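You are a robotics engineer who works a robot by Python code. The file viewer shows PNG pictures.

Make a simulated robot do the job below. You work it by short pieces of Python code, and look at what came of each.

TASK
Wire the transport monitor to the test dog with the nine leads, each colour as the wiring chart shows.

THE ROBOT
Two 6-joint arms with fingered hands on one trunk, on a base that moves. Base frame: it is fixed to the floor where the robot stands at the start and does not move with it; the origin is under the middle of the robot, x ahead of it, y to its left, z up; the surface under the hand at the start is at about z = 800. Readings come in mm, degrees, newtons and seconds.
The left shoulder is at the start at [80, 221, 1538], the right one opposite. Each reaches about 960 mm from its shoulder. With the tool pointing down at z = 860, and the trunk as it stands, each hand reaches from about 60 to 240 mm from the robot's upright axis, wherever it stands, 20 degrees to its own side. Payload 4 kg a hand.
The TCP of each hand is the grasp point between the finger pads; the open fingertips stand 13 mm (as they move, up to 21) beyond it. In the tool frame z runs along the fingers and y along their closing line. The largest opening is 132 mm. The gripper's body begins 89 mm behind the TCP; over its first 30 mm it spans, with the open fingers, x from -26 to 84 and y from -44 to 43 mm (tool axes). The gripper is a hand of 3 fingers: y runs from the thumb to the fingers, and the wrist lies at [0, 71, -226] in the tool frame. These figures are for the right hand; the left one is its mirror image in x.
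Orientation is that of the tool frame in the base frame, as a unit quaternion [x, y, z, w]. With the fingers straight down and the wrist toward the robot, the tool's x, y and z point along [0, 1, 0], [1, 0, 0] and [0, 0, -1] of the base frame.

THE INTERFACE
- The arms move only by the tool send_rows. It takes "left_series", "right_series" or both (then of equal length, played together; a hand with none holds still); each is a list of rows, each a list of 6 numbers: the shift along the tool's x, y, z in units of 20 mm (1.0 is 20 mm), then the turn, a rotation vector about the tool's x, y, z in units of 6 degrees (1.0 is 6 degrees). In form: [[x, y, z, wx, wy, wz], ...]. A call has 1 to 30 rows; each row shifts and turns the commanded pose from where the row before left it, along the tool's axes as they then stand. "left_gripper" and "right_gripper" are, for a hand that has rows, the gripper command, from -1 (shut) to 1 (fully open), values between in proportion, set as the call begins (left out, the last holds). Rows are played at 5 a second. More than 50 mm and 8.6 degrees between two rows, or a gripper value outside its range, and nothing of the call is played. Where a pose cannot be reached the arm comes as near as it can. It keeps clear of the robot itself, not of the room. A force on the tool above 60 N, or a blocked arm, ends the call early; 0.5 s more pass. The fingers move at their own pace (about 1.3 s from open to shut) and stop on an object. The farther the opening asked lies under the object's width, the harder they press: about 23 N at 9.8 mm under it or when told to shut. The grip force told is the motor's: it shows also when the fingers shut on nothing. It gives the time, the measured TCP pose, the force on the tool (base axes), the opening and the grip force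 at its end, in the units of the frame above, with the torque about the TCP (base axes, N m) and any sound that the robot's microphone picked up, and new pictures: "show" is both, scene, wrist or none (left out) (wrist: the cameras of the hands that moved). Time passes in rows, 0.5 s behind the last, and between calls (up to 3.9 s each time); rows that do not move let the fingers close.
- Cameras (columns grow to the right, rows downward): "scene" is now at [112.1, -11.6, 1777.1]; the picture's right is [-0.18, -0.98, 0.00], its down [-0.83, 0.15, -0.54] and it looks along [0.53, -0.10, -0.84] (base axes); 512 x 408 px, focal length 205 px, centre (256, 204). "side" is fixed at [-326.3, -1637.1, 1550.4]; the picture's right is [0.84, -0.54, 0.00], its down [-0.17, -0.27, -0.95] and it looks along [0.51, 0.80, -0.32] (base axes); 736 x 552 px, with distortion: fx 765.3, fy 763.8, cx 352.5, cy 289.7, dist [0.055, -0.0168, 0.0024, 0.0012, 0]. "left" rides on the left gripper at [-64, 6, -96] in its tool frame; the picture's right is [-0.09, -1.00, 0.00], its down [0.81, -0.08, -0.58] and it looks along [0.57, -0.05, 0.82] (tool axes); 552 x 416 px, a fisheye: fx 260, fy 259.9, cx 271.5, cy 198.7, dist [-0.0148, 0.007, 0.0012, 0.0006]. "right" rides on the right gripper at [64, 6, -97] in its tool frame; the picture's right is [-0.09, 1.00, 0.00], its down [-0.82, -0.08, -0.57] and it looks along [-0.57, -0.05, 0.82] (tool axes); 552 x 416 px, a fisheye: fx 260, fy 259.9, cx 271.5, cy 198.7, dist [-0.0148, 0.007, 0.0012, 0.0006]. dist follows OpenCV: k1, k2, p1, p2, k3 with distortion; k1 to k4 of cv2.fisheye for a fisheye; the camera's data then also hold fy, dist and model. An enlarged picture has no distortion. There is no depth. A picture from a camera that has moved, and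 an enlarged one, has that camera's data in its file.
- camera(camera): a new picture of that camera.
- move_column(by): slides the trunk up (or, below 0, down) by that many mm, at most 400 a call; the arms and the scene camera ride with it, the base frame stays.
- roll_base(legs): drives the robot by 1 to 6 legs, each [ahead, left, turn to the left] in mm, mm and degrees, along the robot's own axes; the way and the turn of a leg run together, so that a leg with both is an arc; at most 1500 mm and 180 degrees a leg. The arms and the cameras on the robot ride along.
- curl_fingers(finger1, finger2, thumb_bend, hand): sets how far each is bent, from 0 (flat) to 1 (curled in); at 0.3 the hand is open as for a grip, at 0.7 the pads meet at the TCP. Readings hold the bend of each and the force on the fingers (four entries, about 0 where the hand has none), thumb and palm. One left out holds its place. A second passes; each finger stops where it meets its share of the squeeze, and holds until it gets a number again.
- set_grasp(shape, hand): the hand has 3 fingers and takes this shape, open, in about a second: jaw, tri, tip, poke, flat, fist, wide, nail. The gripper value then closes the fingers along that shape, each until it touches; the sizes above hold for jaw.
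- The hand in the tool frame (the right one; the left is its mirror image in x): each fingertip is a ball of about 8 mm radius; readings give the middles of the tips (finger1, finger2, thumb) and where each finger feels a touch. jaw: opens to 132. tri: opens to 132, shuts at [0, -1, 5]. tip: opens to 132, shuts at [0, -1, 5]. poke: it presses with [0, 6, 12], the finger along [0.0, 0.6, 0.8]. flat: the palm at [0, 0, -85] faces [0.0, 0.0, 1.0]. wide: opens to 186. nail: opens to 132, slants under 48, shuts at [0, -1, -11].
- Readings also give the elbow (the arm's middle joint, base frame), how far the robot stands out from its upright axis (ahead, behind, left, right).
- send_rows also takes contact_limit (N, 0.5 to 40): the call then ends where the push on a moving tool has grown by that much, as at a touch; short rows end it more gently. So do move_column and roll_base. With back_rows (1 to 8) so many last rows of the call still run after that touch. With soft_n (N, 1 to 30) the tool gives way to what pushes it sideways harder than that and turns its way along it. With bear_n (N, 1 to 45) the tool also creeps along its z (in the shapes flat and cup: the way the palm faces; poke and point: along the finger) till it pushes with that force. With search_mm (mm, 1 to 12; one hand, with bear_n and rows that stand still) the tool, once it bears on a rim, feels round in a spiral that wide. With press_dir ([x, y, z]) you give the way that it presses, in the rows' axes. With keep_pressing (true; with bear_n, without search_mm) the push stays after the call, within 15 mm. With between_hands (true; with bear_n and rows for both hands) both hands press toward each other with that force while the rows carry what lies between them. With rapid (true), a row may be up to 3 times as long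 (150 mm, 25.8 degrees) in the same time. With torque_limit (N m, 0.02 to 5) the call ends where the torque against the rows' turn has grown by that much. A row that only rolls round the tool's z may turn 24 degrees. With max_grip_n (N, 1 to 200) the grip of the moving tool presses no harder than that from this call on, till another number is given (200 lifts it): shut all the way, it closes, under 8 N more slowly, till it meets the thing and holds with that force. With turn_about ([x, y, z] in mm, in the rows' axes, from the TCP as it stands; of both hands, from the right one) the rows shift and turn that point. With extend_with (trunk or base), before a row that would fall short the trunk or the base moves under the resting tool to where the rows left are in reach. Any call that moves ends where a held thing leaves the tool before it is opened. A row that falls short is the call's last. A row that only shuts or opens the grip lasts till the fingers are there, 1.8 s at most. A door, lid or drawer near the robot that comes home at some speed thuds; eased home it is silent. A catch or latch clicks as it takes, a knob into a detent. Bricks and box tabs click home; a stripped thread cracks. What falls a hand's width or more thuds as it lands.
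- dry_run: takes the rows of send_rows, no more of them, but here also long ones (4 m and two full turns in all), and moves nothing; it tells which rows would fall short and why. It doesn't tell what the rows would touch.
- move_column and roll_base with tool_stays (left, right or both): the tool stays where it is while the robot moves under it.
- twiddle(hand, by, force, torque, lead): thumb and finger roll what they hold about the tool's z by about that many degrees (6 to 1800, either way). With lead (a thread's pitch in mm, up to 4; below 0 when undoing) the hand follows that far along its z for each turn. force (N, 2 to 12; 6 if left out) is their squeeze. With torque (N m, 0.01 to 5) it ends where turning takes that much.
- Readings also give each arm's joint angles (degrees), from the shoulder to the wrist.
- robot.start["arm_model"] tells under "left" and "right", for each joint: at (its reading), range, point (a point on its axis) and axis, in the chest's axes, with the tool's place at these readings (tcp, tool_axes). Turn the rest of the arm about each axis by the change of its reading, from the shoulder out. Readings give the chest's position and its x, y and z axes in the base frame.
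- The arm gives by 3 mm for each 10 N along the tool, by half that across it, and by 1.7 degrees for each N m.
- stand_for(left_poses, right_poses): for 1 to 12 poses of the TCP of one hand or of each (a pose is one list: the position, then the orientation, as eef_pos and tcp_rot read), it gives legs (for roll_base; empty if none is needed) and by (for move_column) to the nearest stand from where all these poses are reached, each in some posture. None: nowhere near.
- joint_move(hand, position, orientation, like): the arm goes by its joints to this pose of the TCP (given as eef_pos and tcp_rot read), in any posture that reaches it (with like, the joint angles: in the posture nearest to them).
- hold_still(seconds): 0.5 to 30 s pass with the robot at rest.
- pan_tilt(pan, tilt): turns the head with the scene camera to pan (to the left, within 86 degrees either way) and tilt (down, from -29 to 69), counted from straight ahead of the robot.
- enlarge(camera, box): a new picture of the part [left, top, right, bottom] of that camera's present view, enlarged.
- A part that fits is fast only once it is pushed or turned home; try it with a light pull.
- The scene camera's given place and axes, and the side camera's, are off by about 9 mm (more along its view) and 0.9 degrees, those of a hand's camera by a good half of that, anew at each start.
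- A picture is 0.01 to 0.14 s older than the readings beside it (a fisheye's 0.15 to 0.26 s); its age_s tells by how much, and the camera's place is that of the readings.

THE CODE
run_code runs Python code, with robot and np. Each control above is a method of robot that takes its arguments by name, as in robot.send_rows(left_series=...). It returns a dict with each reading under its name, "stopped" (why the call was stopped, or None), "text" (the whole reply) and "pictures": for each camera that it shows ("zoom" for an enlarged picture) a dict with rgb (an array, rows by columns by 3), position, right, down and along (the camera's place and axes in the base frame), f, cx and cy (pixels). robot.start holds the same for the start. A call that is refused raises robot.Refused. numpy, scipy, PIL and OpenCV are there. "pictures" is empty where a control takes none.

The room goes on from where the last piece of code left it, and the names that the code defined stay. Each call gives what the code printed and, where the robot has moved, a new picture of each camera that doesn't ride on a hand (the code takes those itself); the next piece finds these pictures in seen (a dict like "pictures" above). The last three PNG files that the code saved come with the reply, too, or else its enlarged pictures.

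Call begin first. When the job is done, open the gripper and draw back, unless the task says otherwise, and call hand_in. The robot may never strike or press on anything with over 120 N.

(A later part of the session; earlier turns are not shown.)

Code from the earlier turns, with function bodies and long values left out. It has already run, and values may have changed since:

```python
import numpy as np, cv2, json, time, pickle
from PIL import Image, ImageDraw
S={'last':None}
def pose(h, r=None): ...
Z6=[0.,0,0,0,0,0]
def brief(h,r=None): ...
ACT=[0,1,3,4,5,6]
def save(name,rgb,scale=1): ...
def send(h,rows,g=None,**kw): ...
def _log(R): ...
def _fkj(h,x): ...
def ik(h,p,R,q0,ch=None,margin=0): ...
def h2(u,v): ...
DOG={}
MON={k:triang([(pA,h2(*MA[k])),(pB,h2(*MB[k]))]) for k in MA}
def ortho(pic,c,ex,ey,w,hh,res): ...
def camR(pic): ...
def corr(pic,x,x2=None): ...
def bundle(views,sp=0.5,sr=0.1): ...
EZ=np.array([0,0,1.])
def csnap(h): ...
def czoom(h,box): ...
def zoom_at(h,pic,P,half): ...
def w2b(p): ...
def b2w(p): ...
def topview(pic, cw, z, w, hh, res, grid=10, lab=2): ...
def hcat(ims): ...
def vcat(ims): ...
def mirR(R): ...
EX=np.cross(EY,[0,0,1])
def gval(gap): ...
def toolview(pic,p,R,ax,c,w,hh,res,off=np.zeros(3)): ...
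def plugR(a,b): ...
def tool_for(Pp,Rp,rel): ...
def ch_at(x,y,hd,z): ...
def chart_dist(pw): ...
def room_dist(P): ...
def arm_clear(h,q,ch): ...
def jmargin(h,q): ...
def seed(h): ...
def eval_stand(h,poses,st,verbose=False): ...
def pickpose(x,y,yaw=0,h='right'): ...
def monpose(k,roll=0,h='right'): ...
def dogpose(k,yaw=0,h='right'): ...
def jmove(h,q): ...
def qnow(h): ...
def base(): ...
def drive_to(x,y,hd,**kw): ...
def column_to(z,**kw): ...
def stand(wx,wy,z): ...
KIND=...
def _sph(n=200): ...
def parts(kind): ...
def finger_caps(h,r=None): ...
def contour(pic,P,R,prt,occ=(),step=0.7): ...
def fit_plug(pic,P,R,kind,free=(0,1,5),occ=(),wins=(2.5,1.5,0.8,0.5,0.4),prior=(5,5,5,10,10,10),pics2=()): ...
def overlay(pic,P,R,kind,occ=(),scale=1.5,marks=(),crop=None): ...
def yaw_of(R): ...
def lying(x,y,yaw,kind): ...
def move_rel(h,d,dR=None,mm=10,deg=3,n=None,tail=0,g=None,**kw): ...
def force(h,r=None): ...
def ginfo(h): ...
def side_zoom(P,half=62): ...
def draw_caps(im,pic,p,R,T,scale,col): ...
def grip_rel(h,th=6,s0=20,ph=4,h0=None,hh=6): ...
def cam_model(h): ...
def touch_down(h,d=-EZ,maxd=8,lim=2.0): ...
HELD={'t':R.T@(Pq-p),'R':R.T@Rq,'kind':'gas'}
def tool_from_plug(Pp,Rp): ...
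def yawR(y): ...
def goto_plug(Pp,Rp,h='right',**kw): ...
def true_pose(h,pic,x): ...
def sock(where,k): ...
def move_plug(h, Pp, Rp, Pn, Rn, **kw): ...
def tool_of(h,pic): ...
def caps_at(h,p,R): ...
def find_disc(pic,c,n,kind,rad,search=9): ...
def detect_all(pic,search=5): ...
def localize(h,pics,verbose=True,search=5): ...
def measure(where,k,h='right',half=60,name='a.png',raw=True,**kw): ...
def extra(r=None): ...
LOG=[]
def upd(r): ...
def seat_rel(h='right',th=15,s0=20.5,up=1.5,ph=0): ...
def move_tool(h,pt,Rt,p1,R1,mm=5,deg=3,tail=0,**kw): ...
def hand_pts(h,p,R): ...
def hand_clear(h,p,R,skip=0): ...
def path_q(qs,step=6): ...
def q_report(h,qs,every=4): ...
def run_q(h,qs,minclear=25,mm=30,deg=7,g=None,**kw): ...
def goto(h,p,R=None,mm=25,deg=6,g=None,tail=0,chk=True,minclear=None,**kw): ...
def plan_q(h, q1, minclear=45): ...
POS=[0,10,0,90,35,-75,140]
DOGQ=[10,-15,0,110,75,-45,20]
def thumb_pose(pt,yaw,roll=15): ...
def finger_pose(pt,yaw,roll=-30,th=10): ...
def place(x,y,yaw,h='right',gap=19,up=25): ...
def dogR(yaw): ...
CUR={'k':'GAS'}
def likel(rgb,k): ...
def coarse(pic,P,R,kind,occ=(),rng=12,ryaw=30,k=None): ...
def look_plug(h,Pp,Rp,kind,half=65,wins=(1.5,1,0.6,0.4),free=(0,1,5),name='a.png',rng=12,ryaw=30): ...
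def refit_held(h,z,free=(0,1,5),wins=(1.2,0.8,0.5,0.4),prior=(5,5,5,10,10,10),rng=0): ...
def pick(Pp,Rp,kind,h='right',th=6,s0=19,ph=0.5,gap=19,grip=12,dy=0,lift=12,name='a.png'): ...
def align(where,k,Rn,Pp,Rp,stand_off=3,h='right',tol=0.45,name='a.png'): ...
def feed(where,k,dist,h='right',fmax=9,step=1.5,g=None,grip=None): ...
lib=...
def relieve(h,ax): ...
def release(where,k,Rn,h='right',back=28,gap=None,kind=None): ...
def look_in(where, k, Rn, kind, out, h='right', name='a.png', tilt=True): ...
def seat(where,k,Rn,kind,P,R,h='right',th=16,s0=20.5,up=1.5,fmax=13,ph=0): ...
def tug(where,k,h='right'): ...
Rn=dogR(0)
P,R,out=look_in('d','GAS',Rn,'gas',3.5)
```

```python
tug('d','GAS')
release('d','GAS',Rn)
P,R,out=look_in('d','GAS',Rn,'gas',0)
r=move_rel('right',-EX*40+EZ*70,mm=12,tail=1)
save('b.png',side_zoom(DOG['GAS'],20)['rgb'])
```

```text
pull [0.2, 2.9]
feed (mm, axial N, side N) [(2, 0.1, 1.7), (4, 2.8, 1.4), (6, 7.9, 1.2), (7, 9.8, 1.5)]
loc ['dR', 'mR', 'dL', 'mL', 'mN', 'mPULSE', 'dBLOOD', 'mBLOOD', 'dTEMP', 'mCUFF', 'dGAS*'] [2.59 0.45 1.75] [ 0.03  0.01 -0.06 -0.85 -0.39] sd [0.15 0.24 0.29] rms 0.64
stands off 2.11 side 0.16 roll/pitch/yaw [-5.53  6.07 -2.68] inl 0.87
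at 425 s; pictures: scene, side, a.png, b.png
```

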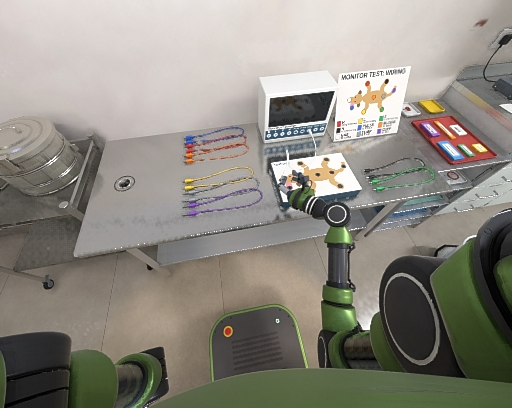

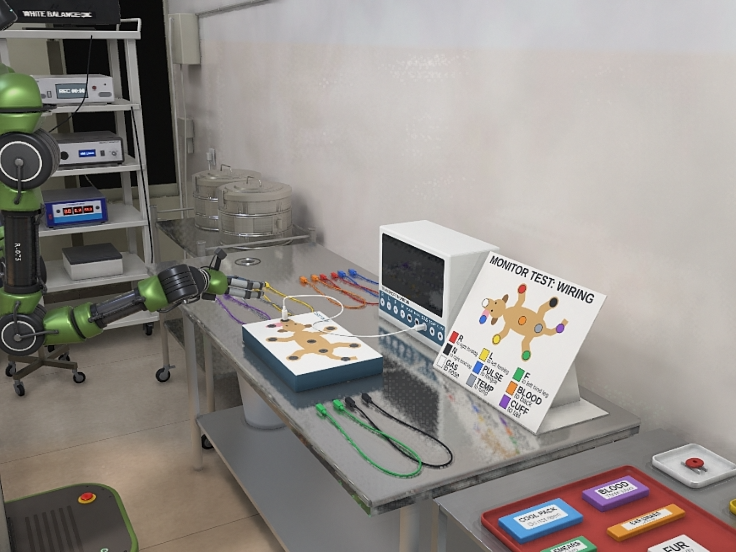

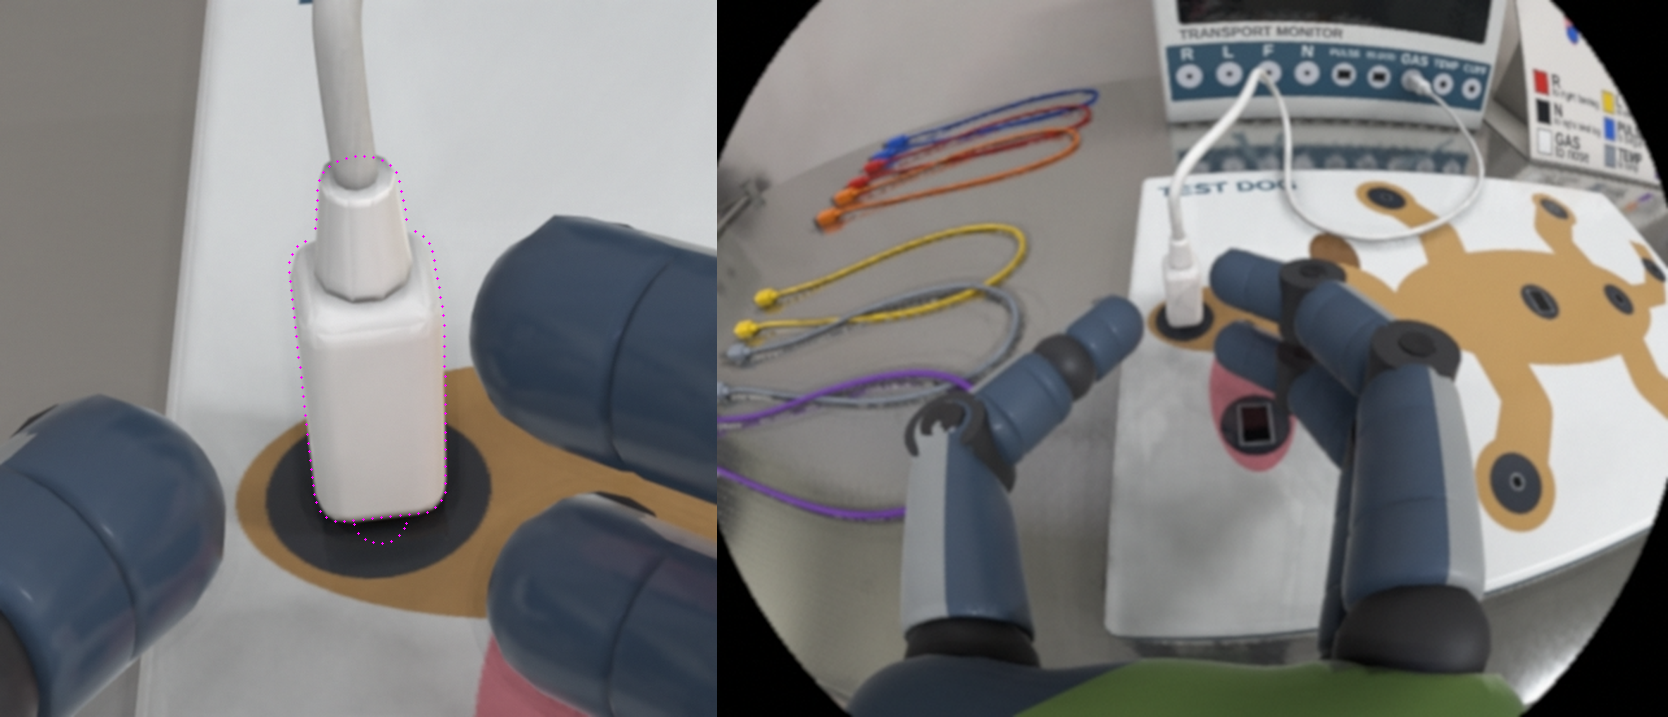

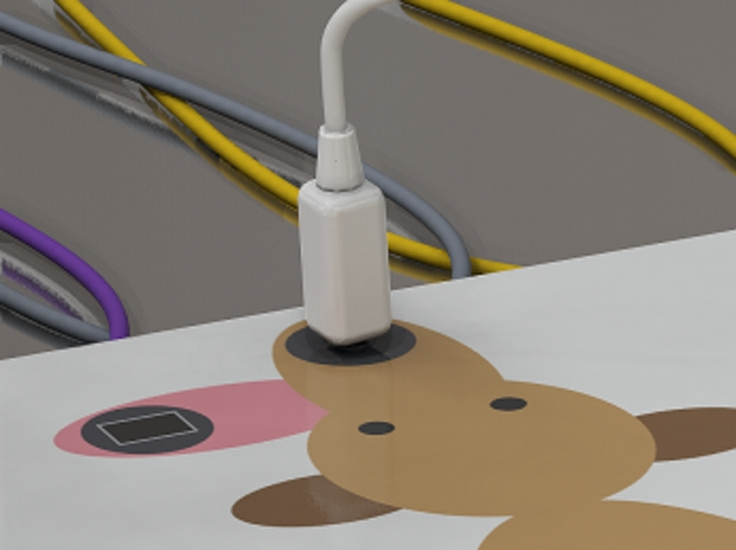

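```python
P1,R1=tool_for(DOG['GAS']+EZ*2,Rn,seat_rel('right',16,21.5,0.5))
r=goto('right',P1+Rn[:,2]*26+EZ*4,R1,mm=10,tail=3)
P,R,out=look_in('d','GAS',Rn,'gas',2,name=None)
pt,Rt=tool_of('right',S['z']); P1,R1=tool_for(DOG['GAS']+EZ*out,plugR(-EZ,R[:,2]),seat_rel('right',16,21.5,0.5))
r=move_tool('right',pt,Rt,P1,R1,mm=2,contact_limit=3); send('right',[Z6]*3); ginfo('right')
send('right',[Z6]*6,g=-1,max_grip_n=23); ginfo('right')
ims=[]
for i in range(3):
    ims.append(zoom_at('right',cam_model('right'),DOG['GAS']+EZ*12,50)['rgb'])
    if i<2: feed('d','GAS',6 if i==0 else 6,fmax=18); ginfo('right')
save('b.png',hcat(ims))
```

```text
loc ['mR', 'dL', 'mL', 'mN', 'mPULSE', 'dBLOOD', 'mBLOOD', 'dTEMP', 'mCUFF', 'dGAS*'] [2.91 1.61 2.38] [ 0.05 -0.07 -0.06 -0.55 -0.12] sd [0.16 0.24 0.3 ] rms 0.74
stands off 1.34 side 0.2 roll/pitch/yaw [-5.1  -0.97 -2.13] inl 0.62
gap 19.2 gf 0.0 tips [[12.1, 18.1, 4.9], [-12.2, 17.3, 4.8], [0.1, -18.2, 3.3]] ff [0.0, 0.0, 0.0, 0.0, 0.1, 0.0] F [-0.17  0.33 -0.19] T [-0.02, 0.04, 0.03] p [517.    62.63 870.8 ] stop None []
gap 7.8 gf 21.8 tips [[11.9, 9.6, 5.1], [-11.3, 11.3, 4.7], [0.1, -11.0, 2.7]] ff [7.8, 10.0, 0.0, 0.1, 18.7, 0.1] F [0.43 0.28 0.16] T [0.02, 0.04, -0.01] p [517.67  61.78 870.5 ] stop None [('right_touch', [[9.5, 4.7, 3.1], [-11.5, 6.5, 5.2], [-0.1, -4.3, 3.0]])]
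feed (mm, axial N, side N) [(1.5, 2.9, 0.7), (3.0, 5.3, 1.2), (4.5, 7.5, 0.4), (6.0, 9.1, 0.8)]
gap 8.2 gf 22.9 tips [[11.9, 9.8, 4.0], [-11.3, 11.3, 4.7], [0.1, -9.8, 2.8]] ff [11.1, 12.1, 0.0, 0.1, 22.8, 0.1] F [ 0.77 -0.05  9.14] T [-0.05, -0.04, -0.01] p [517.35  60.95 868.6 ] stop None [('right_touch', [[9.1, 6.1, 2.5], [-10.5, 6.8, 5.5], [0.1, -4.4, 3.2]])]
feed (mm, axial N, side N) [(1.5, 10.5, 0.5), (3.0, 12.4, 1.0), (4.5, 14.5, 1.4), (6.0, 17.7, 1.4)]
gap 8.1 gf 22.9 tips [[12.3, 9.7, 4.5], [-11.3, 11.3, 4.7], [0.1, -9.8, 2.8]] ff [13.1, 11.8, 0.0, 0.0, 24.1, 0.0] F [ 1.12  0.87 17.73] T [0.0, -0.03, 0.02] p [516.69  62.7  868.8 ] stop None [('right_touch', [[9.0, 5.9, 3.0], [-10.8, 7.0, 4.3], [0.2, -5.7, 3.3]])]
at 442 s; pictures: scene, side, b.png
```

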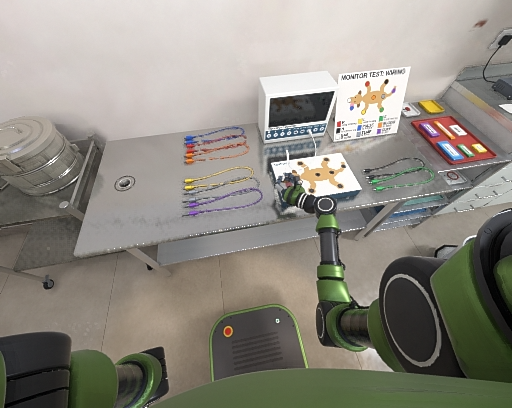

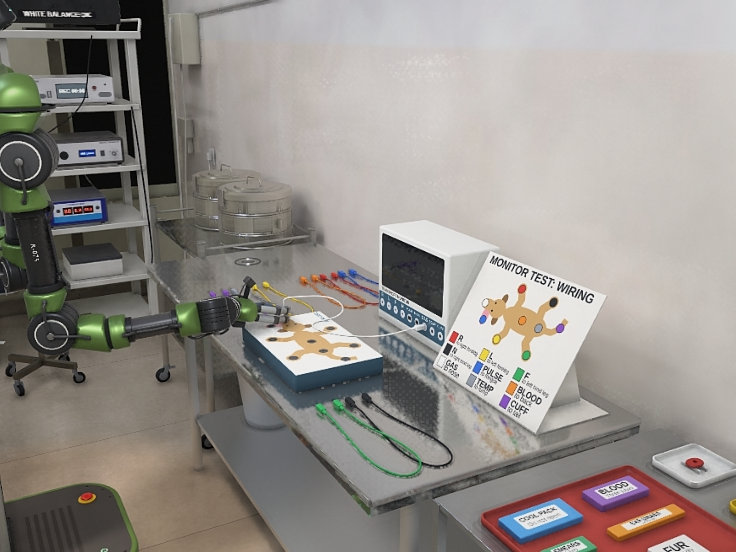

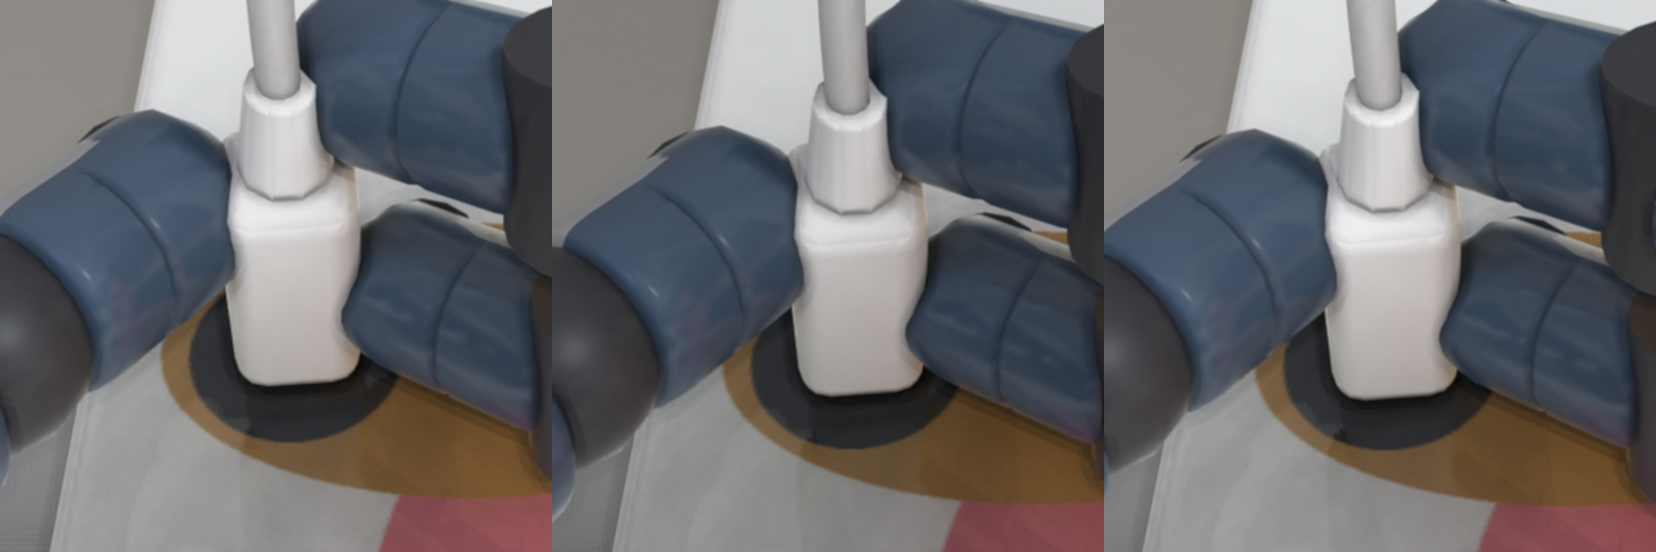

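```python
release('d','GAS',Rn)
P,R,out=look_in('d','GAS',Rn,'gas',0,name=None)
r=move_rel('right',-EX*40+EZ*70,mm=12,tail=1)
hcat([S['im'],side_zoom(DOG['GAS'],20)['rgb']]).save('a.png')
```

```text
loc ['dR', 'mR', 'dL', 'mN', 'dPULSE', 'mPULSE', 'dBLOOD', 'mBLOOD', 'dTEMP', 'mCUFF', 'dGAS*'] [2.08 0.39 1.05] [-0.05 -0.06  0.   -0.8  -0.35] sd [0.15 0.2  0.26] rms 0.59
stands off 1.24 side 0.02 roll/pitch/yaw [-7.57  5.52 -2.31] inl 0.86
at 453 s; pictures: scene, side, a.png
```

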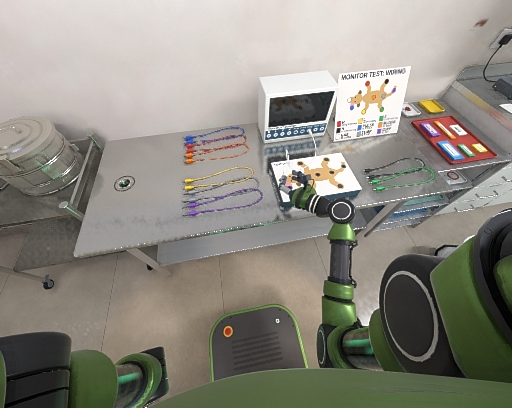

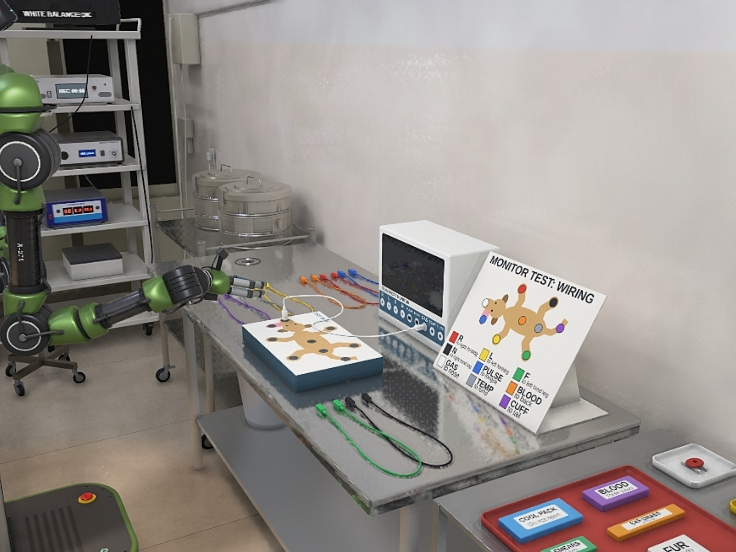

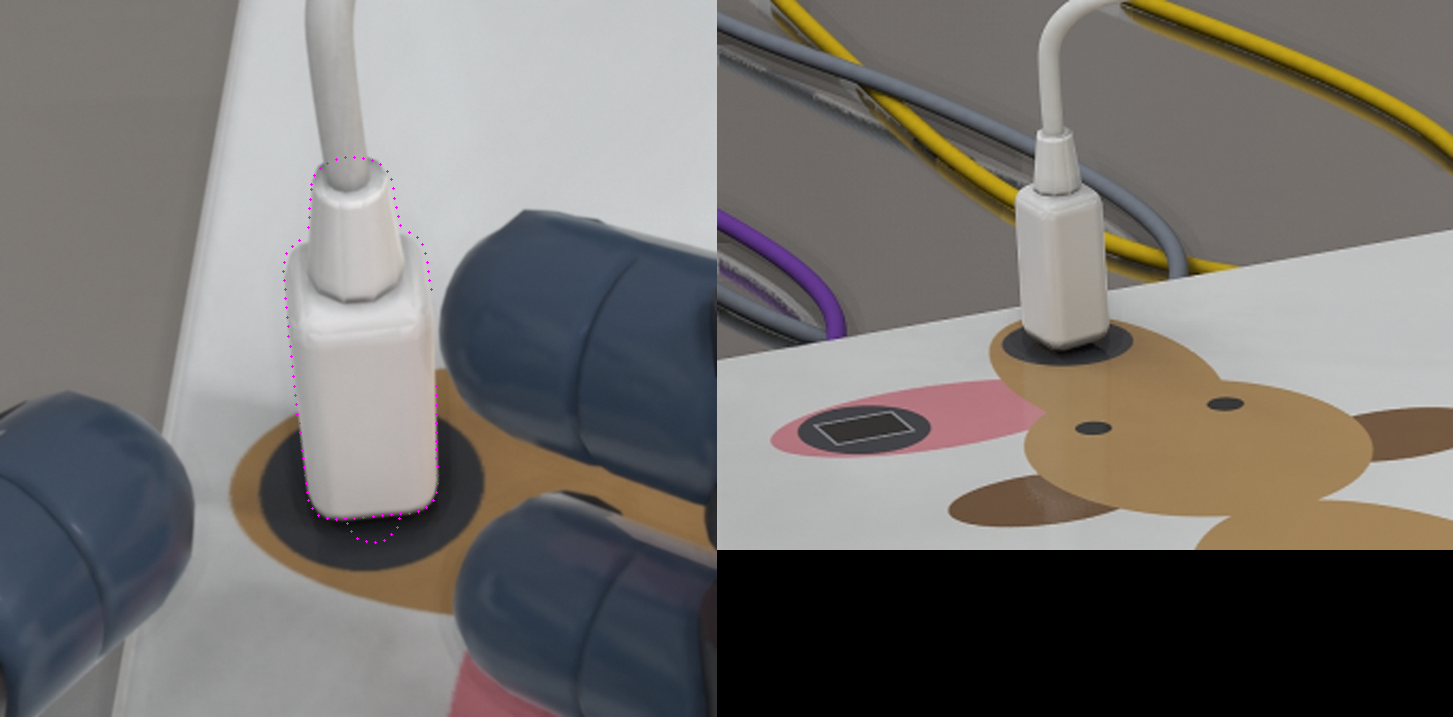

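```python
lib = r'''
def elbow_rel(h,q): return _fkj(h,np.array(q)[ACT])[3][2]
def body_ok(h,q):
    e=elbow_rel(h,q); return max(e[0]-10,abs(e[1])-195)
def show(st,items,h='right'):
    ch=ch_at(*stand(*st)); print('stand',st)
    for nm,(P,R),sd_ in items:
        q,e=ik(h,P,R,sd_,ch); print('   ',nm,np.round(q[ACT]),'err',round(e,1),'margin',round(jmargin(h,q)),'arm',round(arm_clear(h,q,ch)),'body',round(body_ok(h,q)))
def pk(x,y,yaw,kind='ban',up=0,h='right'):
    P,R=tool_for(*lying(x,y,yaw,kind),grip_rel(h,ph=0.5,s0=19)); return P+EZ*up,R
def dg(k,yaw=0,up=0,th=6,h='right'):
    P,R=tool_for(DOG[k]+EZ*up,dogR(yaw),grip_rel(h,th=th,ph=0.5,s0=19)); return P,R
def mn(k,back=0,th=6,h='right'):
    P,R=tool_for(MON[k]-EX*back,plugR(EX,EZ),grip_rel(h,th=th,ph=0.5,s0=19)); return P,R
def go_stand(wx,wy,z=None,stays=None):
    kw={'tool_stays':stays} if stays else {}
    st=stand(wx,wy,0); drive_to(*st[:3],**kw)
    if z: column_to(z,**kw)
def to_pose_q(h,P,R,sd_,g=None,minclear=40):
    q,e=ik(h,P,R,sd_)
    if e>1: raise Exception(f'no ik {q} {e}')
    run_q(h,plan_q(h,q),g=g,minclear=minclear)
'''
open('lib20.py','w').write(lib); exec(lib)
for st in [(-60,100,1300),(-30,80,1320)]:
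    show(st,[('pick',pk(532,-341,90),POS),('pick up',pk(532,-341,90,up=110),POS),('dogN',dg('N'),DOGQ),('dogN15',dg('N',15),DOGQ),('dogN seat',dg('N',15,th=16),DOGQ)])
```

```text
stand (-60, 100, 1300)
    pick [ 30.  23.  85.  24. -76. 153.] err 0.0 margin 19 arm 146 body 221
    pick up [ 30.  29.  96.  23. -91. 159.] err 0.0 margin 13 arm 178 body 249
    dogN [ 18.  -2.  92.  84. -58.   7.] err 0.0 margin 48 arm 22 body 88
    dogN15 [ 25.   5.  84.  85. -80.   4.] err 0.1 margin 35 arm 21 body 129
    dogN seat [ 25.   5.  91.  77. -82.  18.] err 0.2 margin 33 arm 51 body 131
stand (-30, 80, 1320)
    pick [ 30.  17.  91.  24. -76. 153.] err 0.0 margin 19 arm 148 body 189
    pick up [ 30.  22. 102.  23. -91. 159.] err 0.0 margin 13 arm 176 body 219
    dogN [ 17.  -7.  94.  86. -56.   3.] err 0.0 margin 46 arm 22 body 58
    dogN15 [ 24.  -0.  87.  86. -79.   2.] err 0.1 margin 36 arm 21 body 99
    dogN seat [ 24.  -0.  93.  77. -80.  16.] err 0.1 margin 35 arm 51 body 99
at 453 s; pictures: none, as the robot has not moved
```

```python
CUR['k']='N'
r=move_rel('right',EZ*40,mm=15)
go_stand(-30,80,1320)
to_pose_q('right',*pk(532,-341,90,up=110),POS,g=gval(19))
r=goto('right',*pk(532,-341,90,up=45),tail=2)
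Pp,Rp=look_plug('right',*lying(532,-341,90,'ban'),'ban')
pick(Pp,Rp,'ban',name='b.png')
```

```text
base [-14.5, 75.7, -5.4] None
chest [-14.7, 75.6, 1320.0] None
plan clear 54
q [ 29.6  21.1   0.  104.1  22.6 -91.4 159.9] min clear 54
plug [ 533.42 -342.07  806.  ] yaw 89.2 score 0.58 inl 0.84 171 cam-eef [ 0.2   0.48 -0.65]
plug [ 533.83 -341.4   806.  ] yaw 89.1 score 0.53 inl 0.89 163 cam-eef [ 0.84 -0.93  0.28]
gap 18.8 gf 0.1 tips [[11.4, 17.0, 5.1], [-12.5, 16.8, 5.0], [0.8, -17.4, 4.1]] ff [2.5, 0.0, 0.0, 0.0, 0.0, 0.1] F [-0.01 -0.49  2.07] T [-0.03, 0.04, -0.03] p [ 534.07 -361.21  816.5 ] stop None [('right_touch', [[15.5, 16.0, 13.8], None, None])]
gap 10.1 gf 12.5 tips [[12.1, 12.2, 5.5], [-12.3, 12.3, 5.0], [-0.1, -11.8, 2.6]] ff [7.2, 5.0, 0.0, 0.0, 10.6, 0.1] F [-0.45  0.06  2.3 ] T [-0.03, 0.04, 0.02] p [ 534.04 -360.91  816.  ] stop None [('right_touch', [[11.5, 7.0, 6.5], [-11.9, 5.9, 4.6], [0.9, -6.2, 3.8]])]
held t [-18.64  -0.69  11.8 ] axis [-0.99 -0.03  0.1 ] moved [-0.32 -0.94  0.03] inl 0.74 97
gap 9.0 gf 8.6 tips [[12.1, 12.2, 5.5], [-12.3, 12.3, 5.0], [-0.1, -12.7, 4.8]] ff [3.7, 3.4, 0.0, 0.0, 7.1, 0.0] F [0.05 0.14 0.03] T [0.01, 0.03, -0.01] p [ 533.18 -361.39  825.6 ] stop None [('right_touch', [[9.1, 5.9, 4.3], [-11.1, 6.5, 4.7], [0.2, -6.6, 4.1]])]
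held t [-18.43  -0.66  11.78] axis [-0.99 -0.03  0.1 ] moved [ 0.21  0.03 -0.02] inl 0.92 100
at 476 s; pictures: scene, side, a.png, b.png
```

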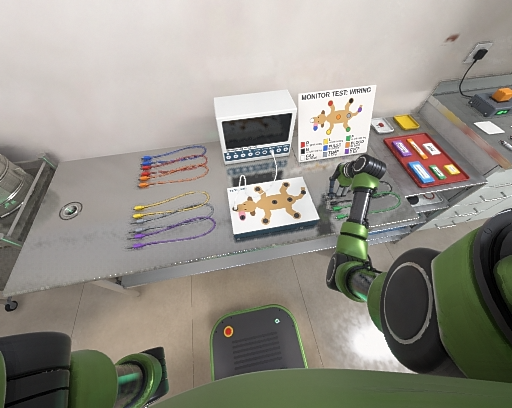

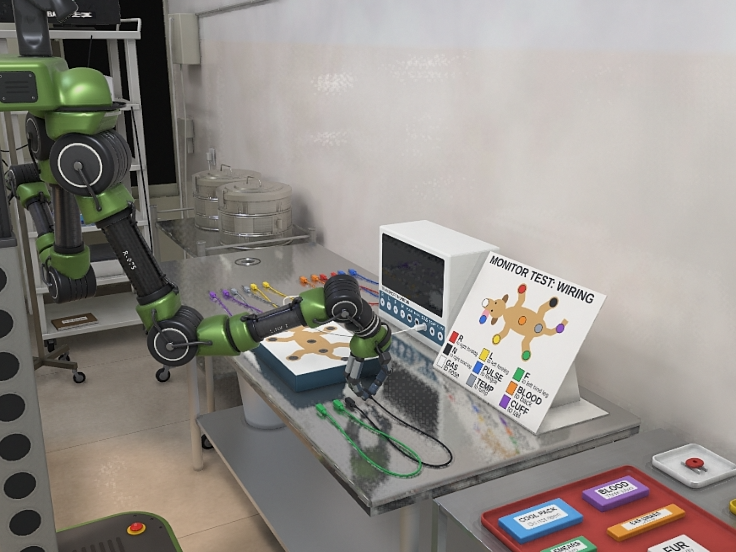

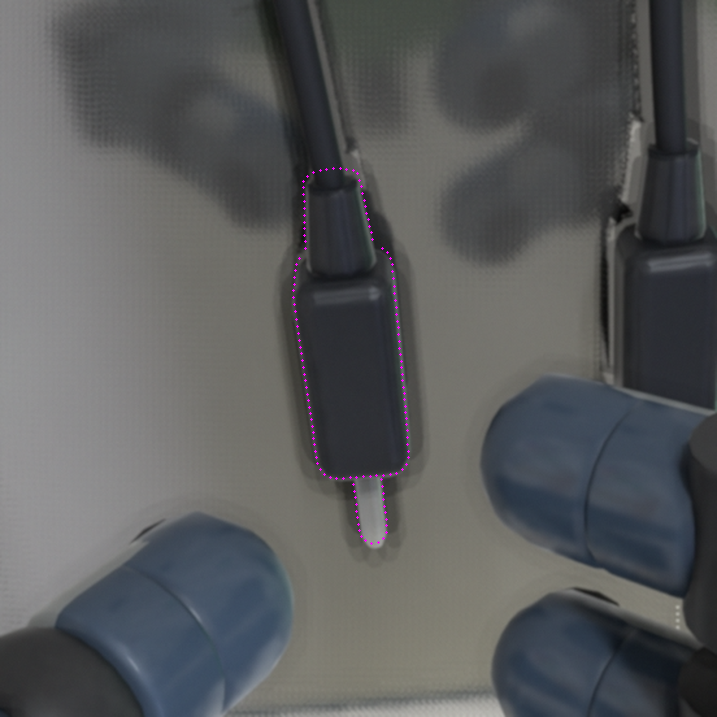

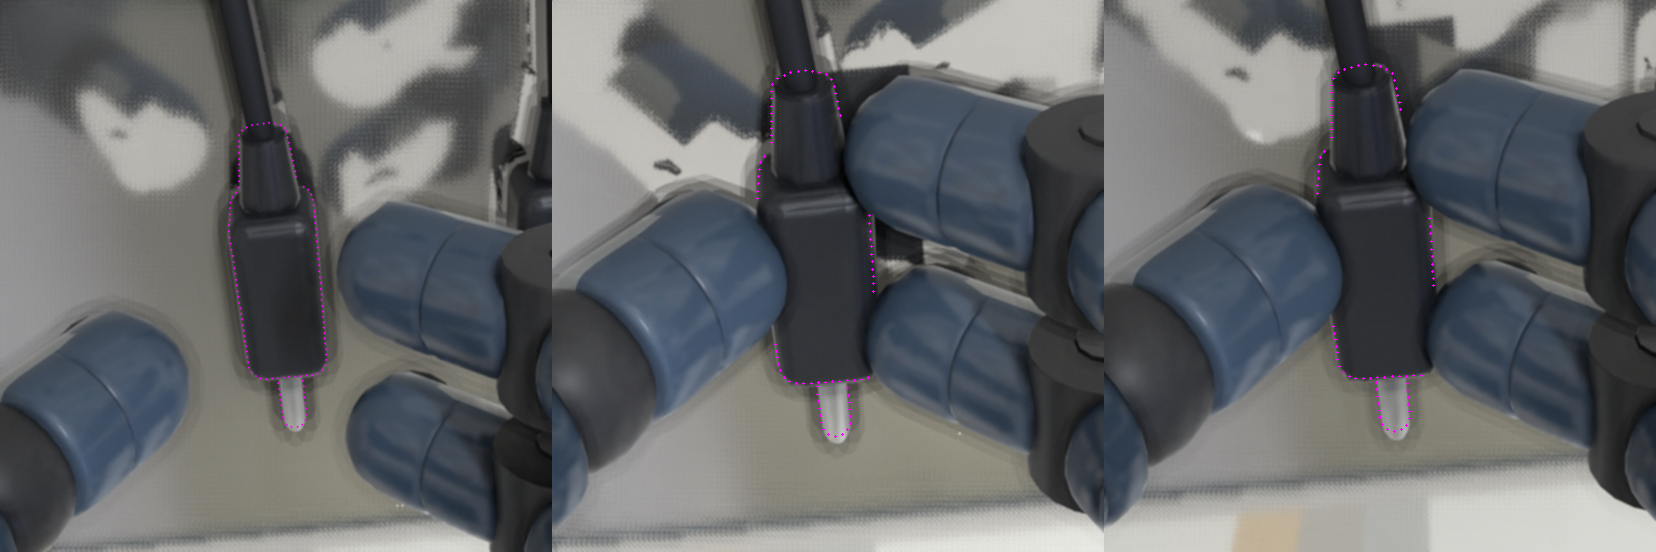

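```python
KIND['ban']['L']=14.3; L=14.3
r=goto_plug(w2b([630,-320,830]),yawR(95),mm=10,deg=4)
r=goto_plug(w2b([640,-300,890]),yawR(95),mm=12,deg=4)
Rn=dogR(15)
r=goto_plug(DOG['N']+EZ*(L+50)+w2b([20,-30,0]),Rn,mm=12,deg=4); ginfo('right')
r=goto_plug(DOG['N']+EZ*(L+14),Rn,mm=8,tail=3); brief('right')
Pp,Rp,tip=measure('d','N',name='a.png')
```

```text
gap 9.2 gf 8.7 tips [[11.9, 11.6, 5.2], [-12.3, 12.3, 5.0], [-0.1, -12.7, 4.8]] ff [4.6, 3.0, 0.0, 0.1, 7.7, 0.0] F [ 0.59  0.15 -1.2 ] T [-0.02, -0.02, -0.02] p [ 611.59 -200.79  928.2 ] stop None [('right_touch', [[9.8, 5.5, 5.0], [-11.5, 5.6, 4.9], [-0.1, -6.6, 4.1]])]
right p [ 573.7 -223.   894.5] y [ 0.16 -0.99  0.04] z [ 0.98  0.16 -0.11] F [0.9, -0.7, -0.9] gap 9.2 gf 8.8 stop None q [23.6, -2.3, 0.0, 95.1, 83.2, -78.5, 6.4]
loc ['dR', 'mR', 'mL', 'mF', 'dN', 'mN', 'mPULSE', 'dTEMP', 'mTEMP', 'mCUFF', 'dN*'] [2.44 1.49 1.11] [ 0.02 -0.03 -0.15 -0.48 -0.38] sd [0.14 0.18 0.31] rms 0.63
held t [-18.83  -0.66  11.82] axis [-0.99 -0.02  0.1 ] moved [-0.4   0.    0.04] inl 0.72 94
socket - tip (work) [ -1.23   0.56 -14.44] axis [ 0.   -0.02 -1.  ] top [-0.97 -0.25  0.  ] cam-eef [ 1.75 -0.04 -0.59]
at 489 s; pictures: scene, side, a.png
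```

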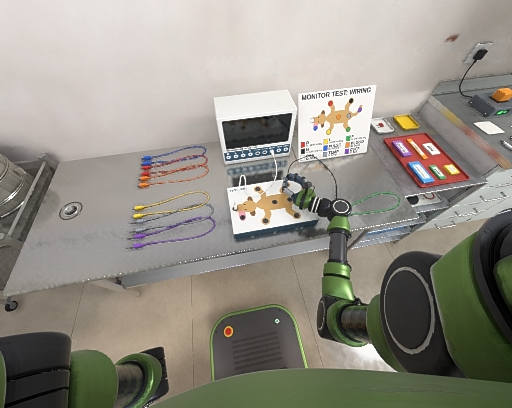

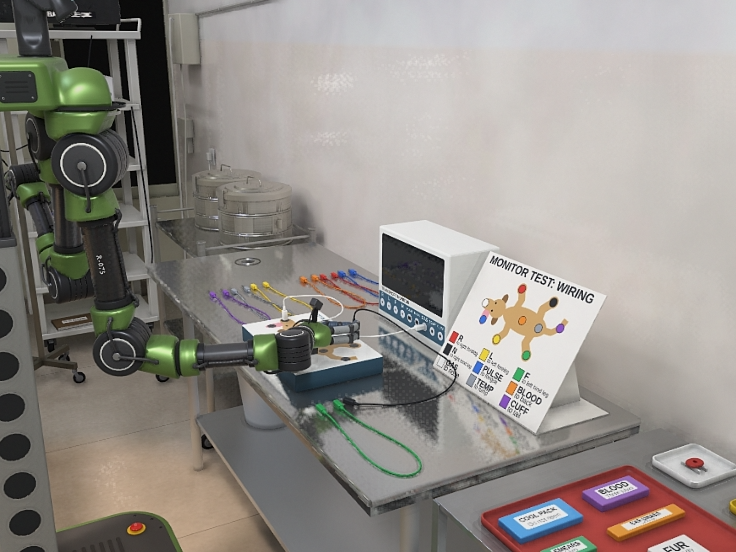

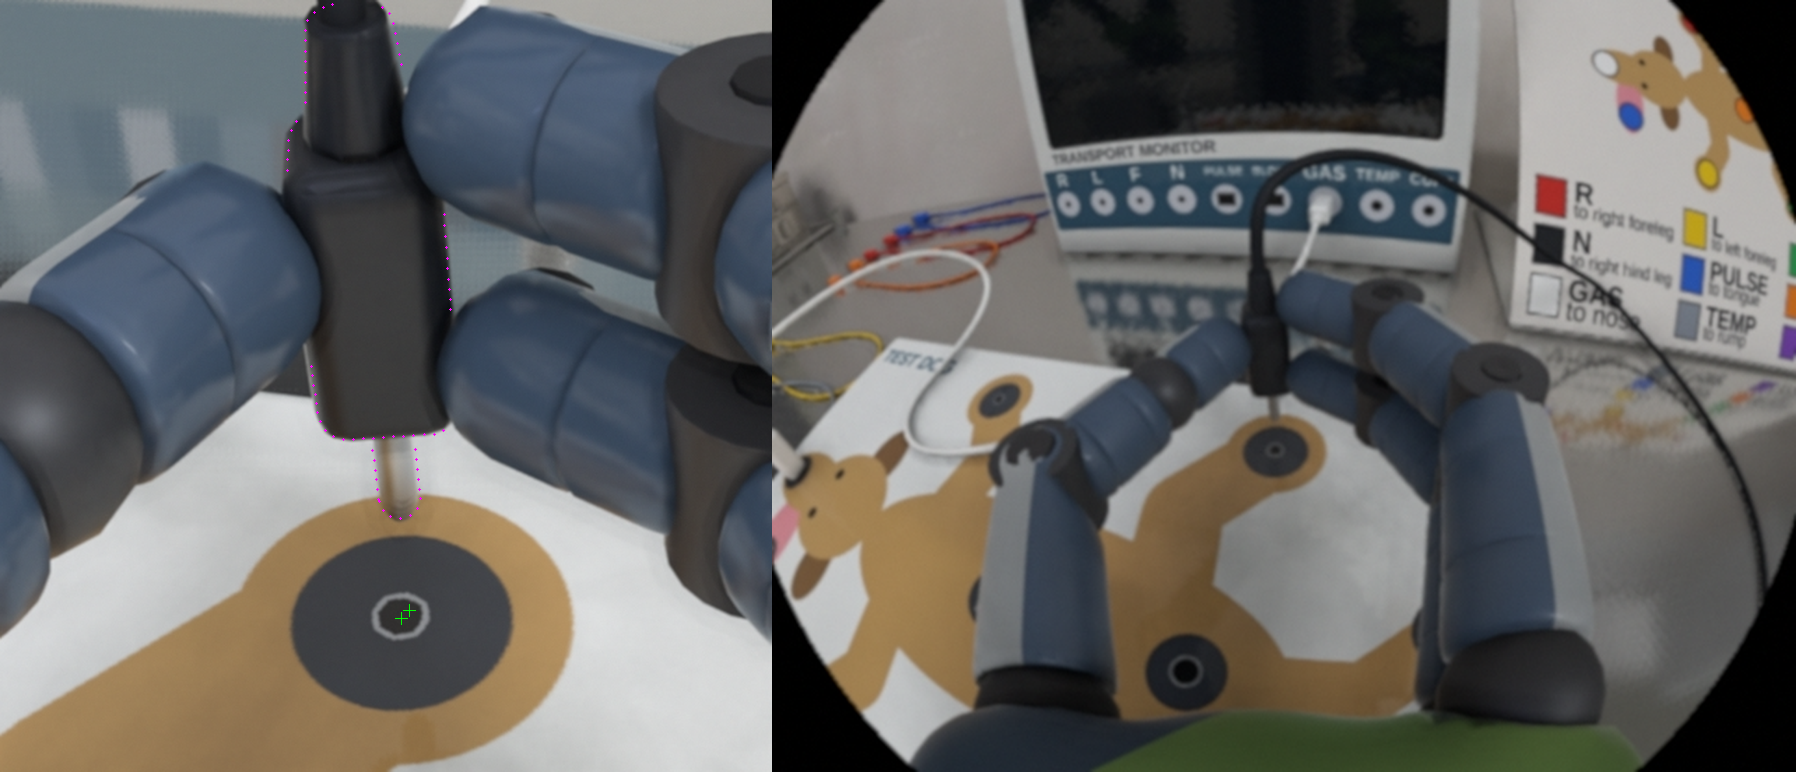

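```python
KIND['ban']['d']=3.6
lib = r'''
def enter(where,k,Rn,Pp,Rp,depth,h='right',grip=18,fmax=9):
    Sx,ax=sock(where,k)
    Pp,Rp,tip=align(where,k,Rn,Pp,Rp,stand_off=2,h=h,name=None); im0=S['im']
    d0=(Sx-tip)@ax
    done,f=feed(where,k,d0+3.5,h,fmax=3.5)
    Pp,Rp,tip=measure(where,k,h,name=None); im1=S['im']; d=(tip-Sx)@ax
    if d<1.2:
        hcat([im0,im1]).save('a.png'); raise Exception(f'not entered: depth {d:.1f} force {f:.1f}')
    feed(where,k,depth-d+2,h,fmax=fmax,grip=grip); ginfo(h)
    Pp,Rp,tip=measure(where,k,h,name=None,free=(0,1,4,5),prior=(5,5,5,10,3,10))
    hcat([im0,im1,S['im']]).resize((1700,567)).save('a.png')
    return Pp,Rp,tip
'''
open('lib21.py','w').write(lib); exec(lib)
Pp,Rp,tip=enter('d','N',Rn,Pp,Rp,8)
```

```text
loc ['dR', 'mR', 'mL', 'mF', 'dN', 'mN', 'mPULSE', 'dTEMP', 'mTEMP', 'mCUFF', 'dN*'] [2.56 1.63 1.93] [ 0.01 -0.   -0.1  -0.56 -0.47] sd [0.13 0.17 0.29] rms 0.69
held t [-18.61  -0.61  11.8 ] axis [-0.99 -0.04  0.1 ] moved [ 0.22  0.04 -0.02] inl 0.8 85
socket - tip (work) [-0.19  0.65 -2.41] axis [-0.    0.01 -1.  ] top [-0.97 -0.26 -0.  ] cam-eef [ 0.31 -1.17 -0.19]
loc ['dR', 'mR', 'mL', 'mF', 'dN', 'mN', 'mPULSE', 'dTEMP', 'mTEMP', 'mCUFF', 'dN*'] [2.15 0.99 1.53] [ 0.03 -0.07 -0.07 -0.5  -0.32] sd [0.13 0.17 0.29] rms 0.6
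held t [-18.51  -0.7   11.79] axis [-0.99 -0.04  0.1 ] moved [ 0.1  -0.09 -0.01] inl 0.8 87
socket - tip (work) [-0.05 -0.9  -1.87] axis [-0.    0.01 -1.  ] top [-0.96 -0.26  0.  ] cam-eef [ 0.95 -0.18 -0.89]
loc ['dR', 'mR', 'mL', 'mF', 'dN', 'mN', 'mPULSE', 'dTEMP', 'mTEMP', 'mCUFF', 'dN*'] [2.03 2.12 1.81] [ 0.1  -0.01 -0.05 -0.5  -0.46] sd [0.13 0.17 0.29] rms 0.69
held t [-18.4   -0.92  11.78] axis [-0.99 -0.04  0.1 ] moved [ 0.11 -0.21 -0.01] inl 0.85 89
socket - tip (work) [ 0.05  0.18 -2.56] axis [ 0. -0. -1.] top [-0.97 -0.26 -0.  ] cam-eef [ 0.31  0.79 -0.23]
feed (mm, axial N, side N) [(1.5, -0.1, 0.1), (3.0, -0.4, 0.1), (4.5, 0.8, 0.3), (6.0, 1.0, 0.8), (np.float64(6.1), 1.1, 0.5)]
loc ['dR', 'mR', 'mL', 'mF', 'mN', 'mPULSE', 'dTEMP', 'mTEMP', 'mCUFF', 'dN*'] [2.54 1.71 1.7 ] [-0.02  0.03 -0.25 -0.57 -0.34] sd [0.13 0.17 0.32] rms 0.79
held t [-17.94  -1.35  11.72] axis [-0.99 -0.06  0.1 ] moved [ 0.46 -0.43 -0.05] inl 0.79 90
socket - tip (work) [-0.52 -0.26  3.47] axis [-0.    0.01 -1.  ] top [-0.97 -0.26 -0.  ] cam-eef [-0.49  0.76 -1.91]
feed (mm, axial N, side N) [(1.5, 1.2, 0.9), (3.0, 2.7, 1.3), (4.5, 3.3, 0.4), (6.0, 2.7, 0.8), (np.float64(6.5), 2.5, 1.2)]
gap 10.0 gf 18.0 tips [[11.8, 10.7, 4.9], [-12.2, 10.5, 5.6], [-0.4, -11.7, 3.3]] ff [9.3, 7.9, 0.1, 0.0, 16.1, 0.0] F [ 1.04 -0.58  2.47] T [0.01, -0.03, 0.0] p [ 590.81 -171.2   870.5 ] stop None [('right_touch', [[9.1, 6.2, 5.2], [-11.6, 6.6, 5.2], [0.2, -6.2, 3.8]])]
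loc ['dR', 'mR', 'mL', 'mF', 'mN', 'mPULSE', 'dBLOOD', 'dTEMP', 'mTEMP', 'mCUFF', 'dN*'] [1.64 0.56 2.54] [ 0.01  0.   -0.03 -0.48 -0.34] sd [0.11 0.16 0.24] rms 0.59
held t [-18.06  -1.04  11.74] axis [-0.99 -0.04  0.14] moved [-0.12  0.3   0.02] inl 0.68 82
socket - tip (work) [-1.01 -0.11  8.02] axis [ 0.04  0.01 -1.  ] top [-0.97 -0.25 -0.04] cam-eef [ 1.12 -0.53  0.11]
at 504 s; pictures: scene, side, a.png
```

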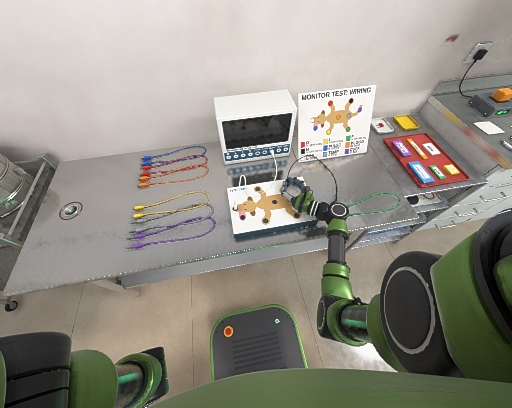

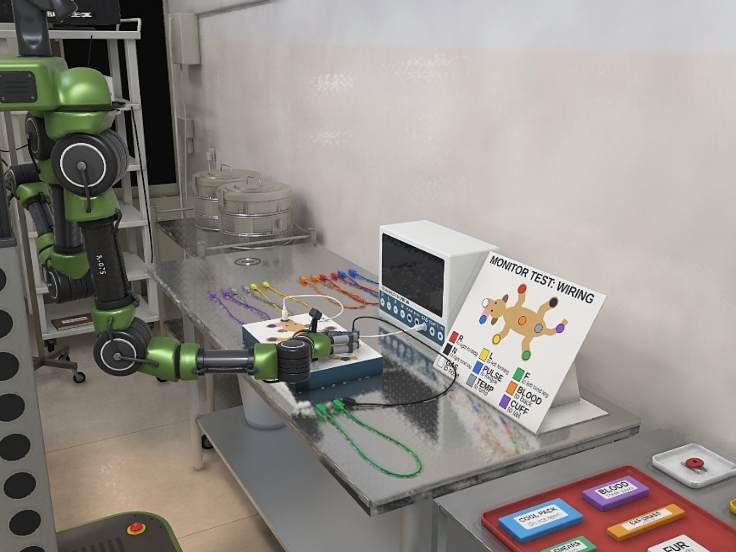

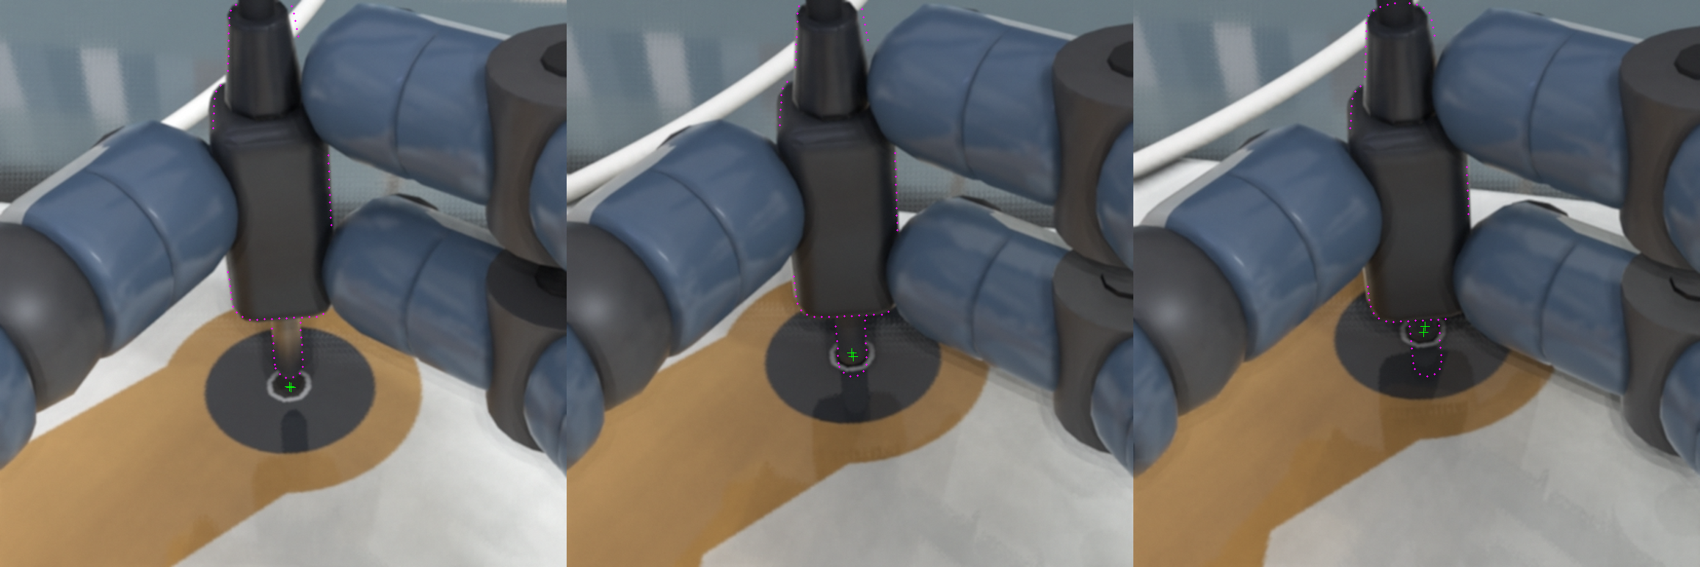

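```python
lib = r'''
def finish(where,k,Rn,kind,out,h='right',fmax=15,th=16,up=1.0,s0=21,ph=0,gap=None):
    n0=len(LOG)
    release(where,k,Rn,h,kind=kind,gap=gap)
    P,R,out=look_in(where,k,Rn,kind,out,h,name=None); im0=S['im']
    if S.get('stop_after_look'): im0.save('a.png'); return
    seat(where,k,Rn,kind,P,R,h,th=th,s0=s0,up=up,fmax=fmax,ph=ph)
    release(where,k,Rn,h,kind=kind,gap=gap)
    P,R,out=look_in(where,k,Rn,kind,0,h,name=None,tilt=False)
    hcat([im0.resize((552,552)),S['seatim'],S['im'].resize((552,552))]).save('a.png')
    print('sounds',LOG[n0:]); return out
'''
open('lib22.py','w').write(lib); exec(lib)
finish('d','N',Rn,'ban',6.3)
r=move_rel('right',Rn[:,2]*40+EZ*70,mm=12,tail=1)
save('b.png',side_zoom(DOG['N'],20)['rgb'])
```

```text
loc ['dR', 'mR', 'mL', 'mF', 'mN', 'mPULSE', 'dTEMP', 'mTEMP', 'mCUFF', 'dN*'] [2.38 1.38 2.36] [ 0.03 -0.02  0.03 -0.47 -0.35] sd [0.17 0.2  0.38] rms 0.66
stands off 6.93 side -0.06 roll/pitch/yaw [-3.03  3.31 -0.23] inl 0.8
loc ['dR', 'mR', 'mL', 'mF', 'mN', 'mPULSE', 'mBLOOD', 'dTEMP', 'dN*'] [2.29 0.71 1.23] [ 0.03 -0.02 -0.02 -0.4  -0.36] sd [0.16 0.22 0.37] rms 0.56
gap 18.8 gf 0.0 tips [[11.9, 17.5, 4.7], [-12.6, 16.7, 4.7], [-0.2, -17.5, 4.2]] ff [0.1, 0.1, 0.0, 0.0, 0.0, 0.0] F [0.14 0.38 0.02] T [0.02, -0.01, 0.01] p [ 596.12 -171.13  876.4 ] stop None []
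gap 10.4 gf 20.4 tips [[12.8, 10.1, 4.7], [-11.9, 12.4, 4.0], [0.2, -10.6, 2.5]] ff [8.9, 9.6, 0.0, 0.0, 16.8, 0.1] F [ 0.54 -0.68  0.23] T [-0.02, -0.01, 0.02] p [ 596.56 -171.49  876.4 ] stop None [('right_touch', [[8.8, 6.6, 4.7], [-12.7, 7.6, 3.6], [-0.1, -5.2, 2.7]])]
NOTE ['heard: snap']
feed (mm, axial N, side N) [(1.5, 2.5, 1.9), (3.0, 6.0, 1.8), (4.5, 8.1, 2.9), (6.0, 8.7, 2.6), (7.5, 10.1, 2.8), (9.0, 10.9, 2.3), (10.5, 8.6, 2.0), (12.0, 9.5, 2.8), (13.5, 11.9, 2.3), (15.0, 14.4, 3.1), (np.float64(15.9), 15.9, 3.2)]
gap 10.3 gf 19.9 tips [[11.9, 10.1, 3.8], [-12.6, 12.4, 3.0], [-0.4, -11.7, 3.2]] ff [13.5, 10.2, 0.0, 0.0, 17.1, 0.0] F [ 3.08 -1.02 15.86] T [-0.04, -0.11, 0.0] p [ 596.39 -170.7   866.6 ] stop None [('right_touch', [[8.0, 6.1, 5.7], [-12.1, 6.3, 3.4], [0.5, -5.8, 3.6]])]
loc ['dR', 'mR', 'dL', 'mL', 'mF', 'mN', 'dPULSE', 'mPULSE', 'mBLOOD', 'dTEMP', 'dN*'] [1.58 1.5  1.46] [ 0.08 -0.04  0.03 -0.54 -0.25] sd [0.15 0.18 0.29] rms 0.55
stands off -0.36 side 0.21 roll/pitch/yaw [-2.91  0.    1.1 ] inl 0.74
sounds [(523.9, ['heard: snap'])]
at 538 s; pictures: scene, side, a.png, b.png
```

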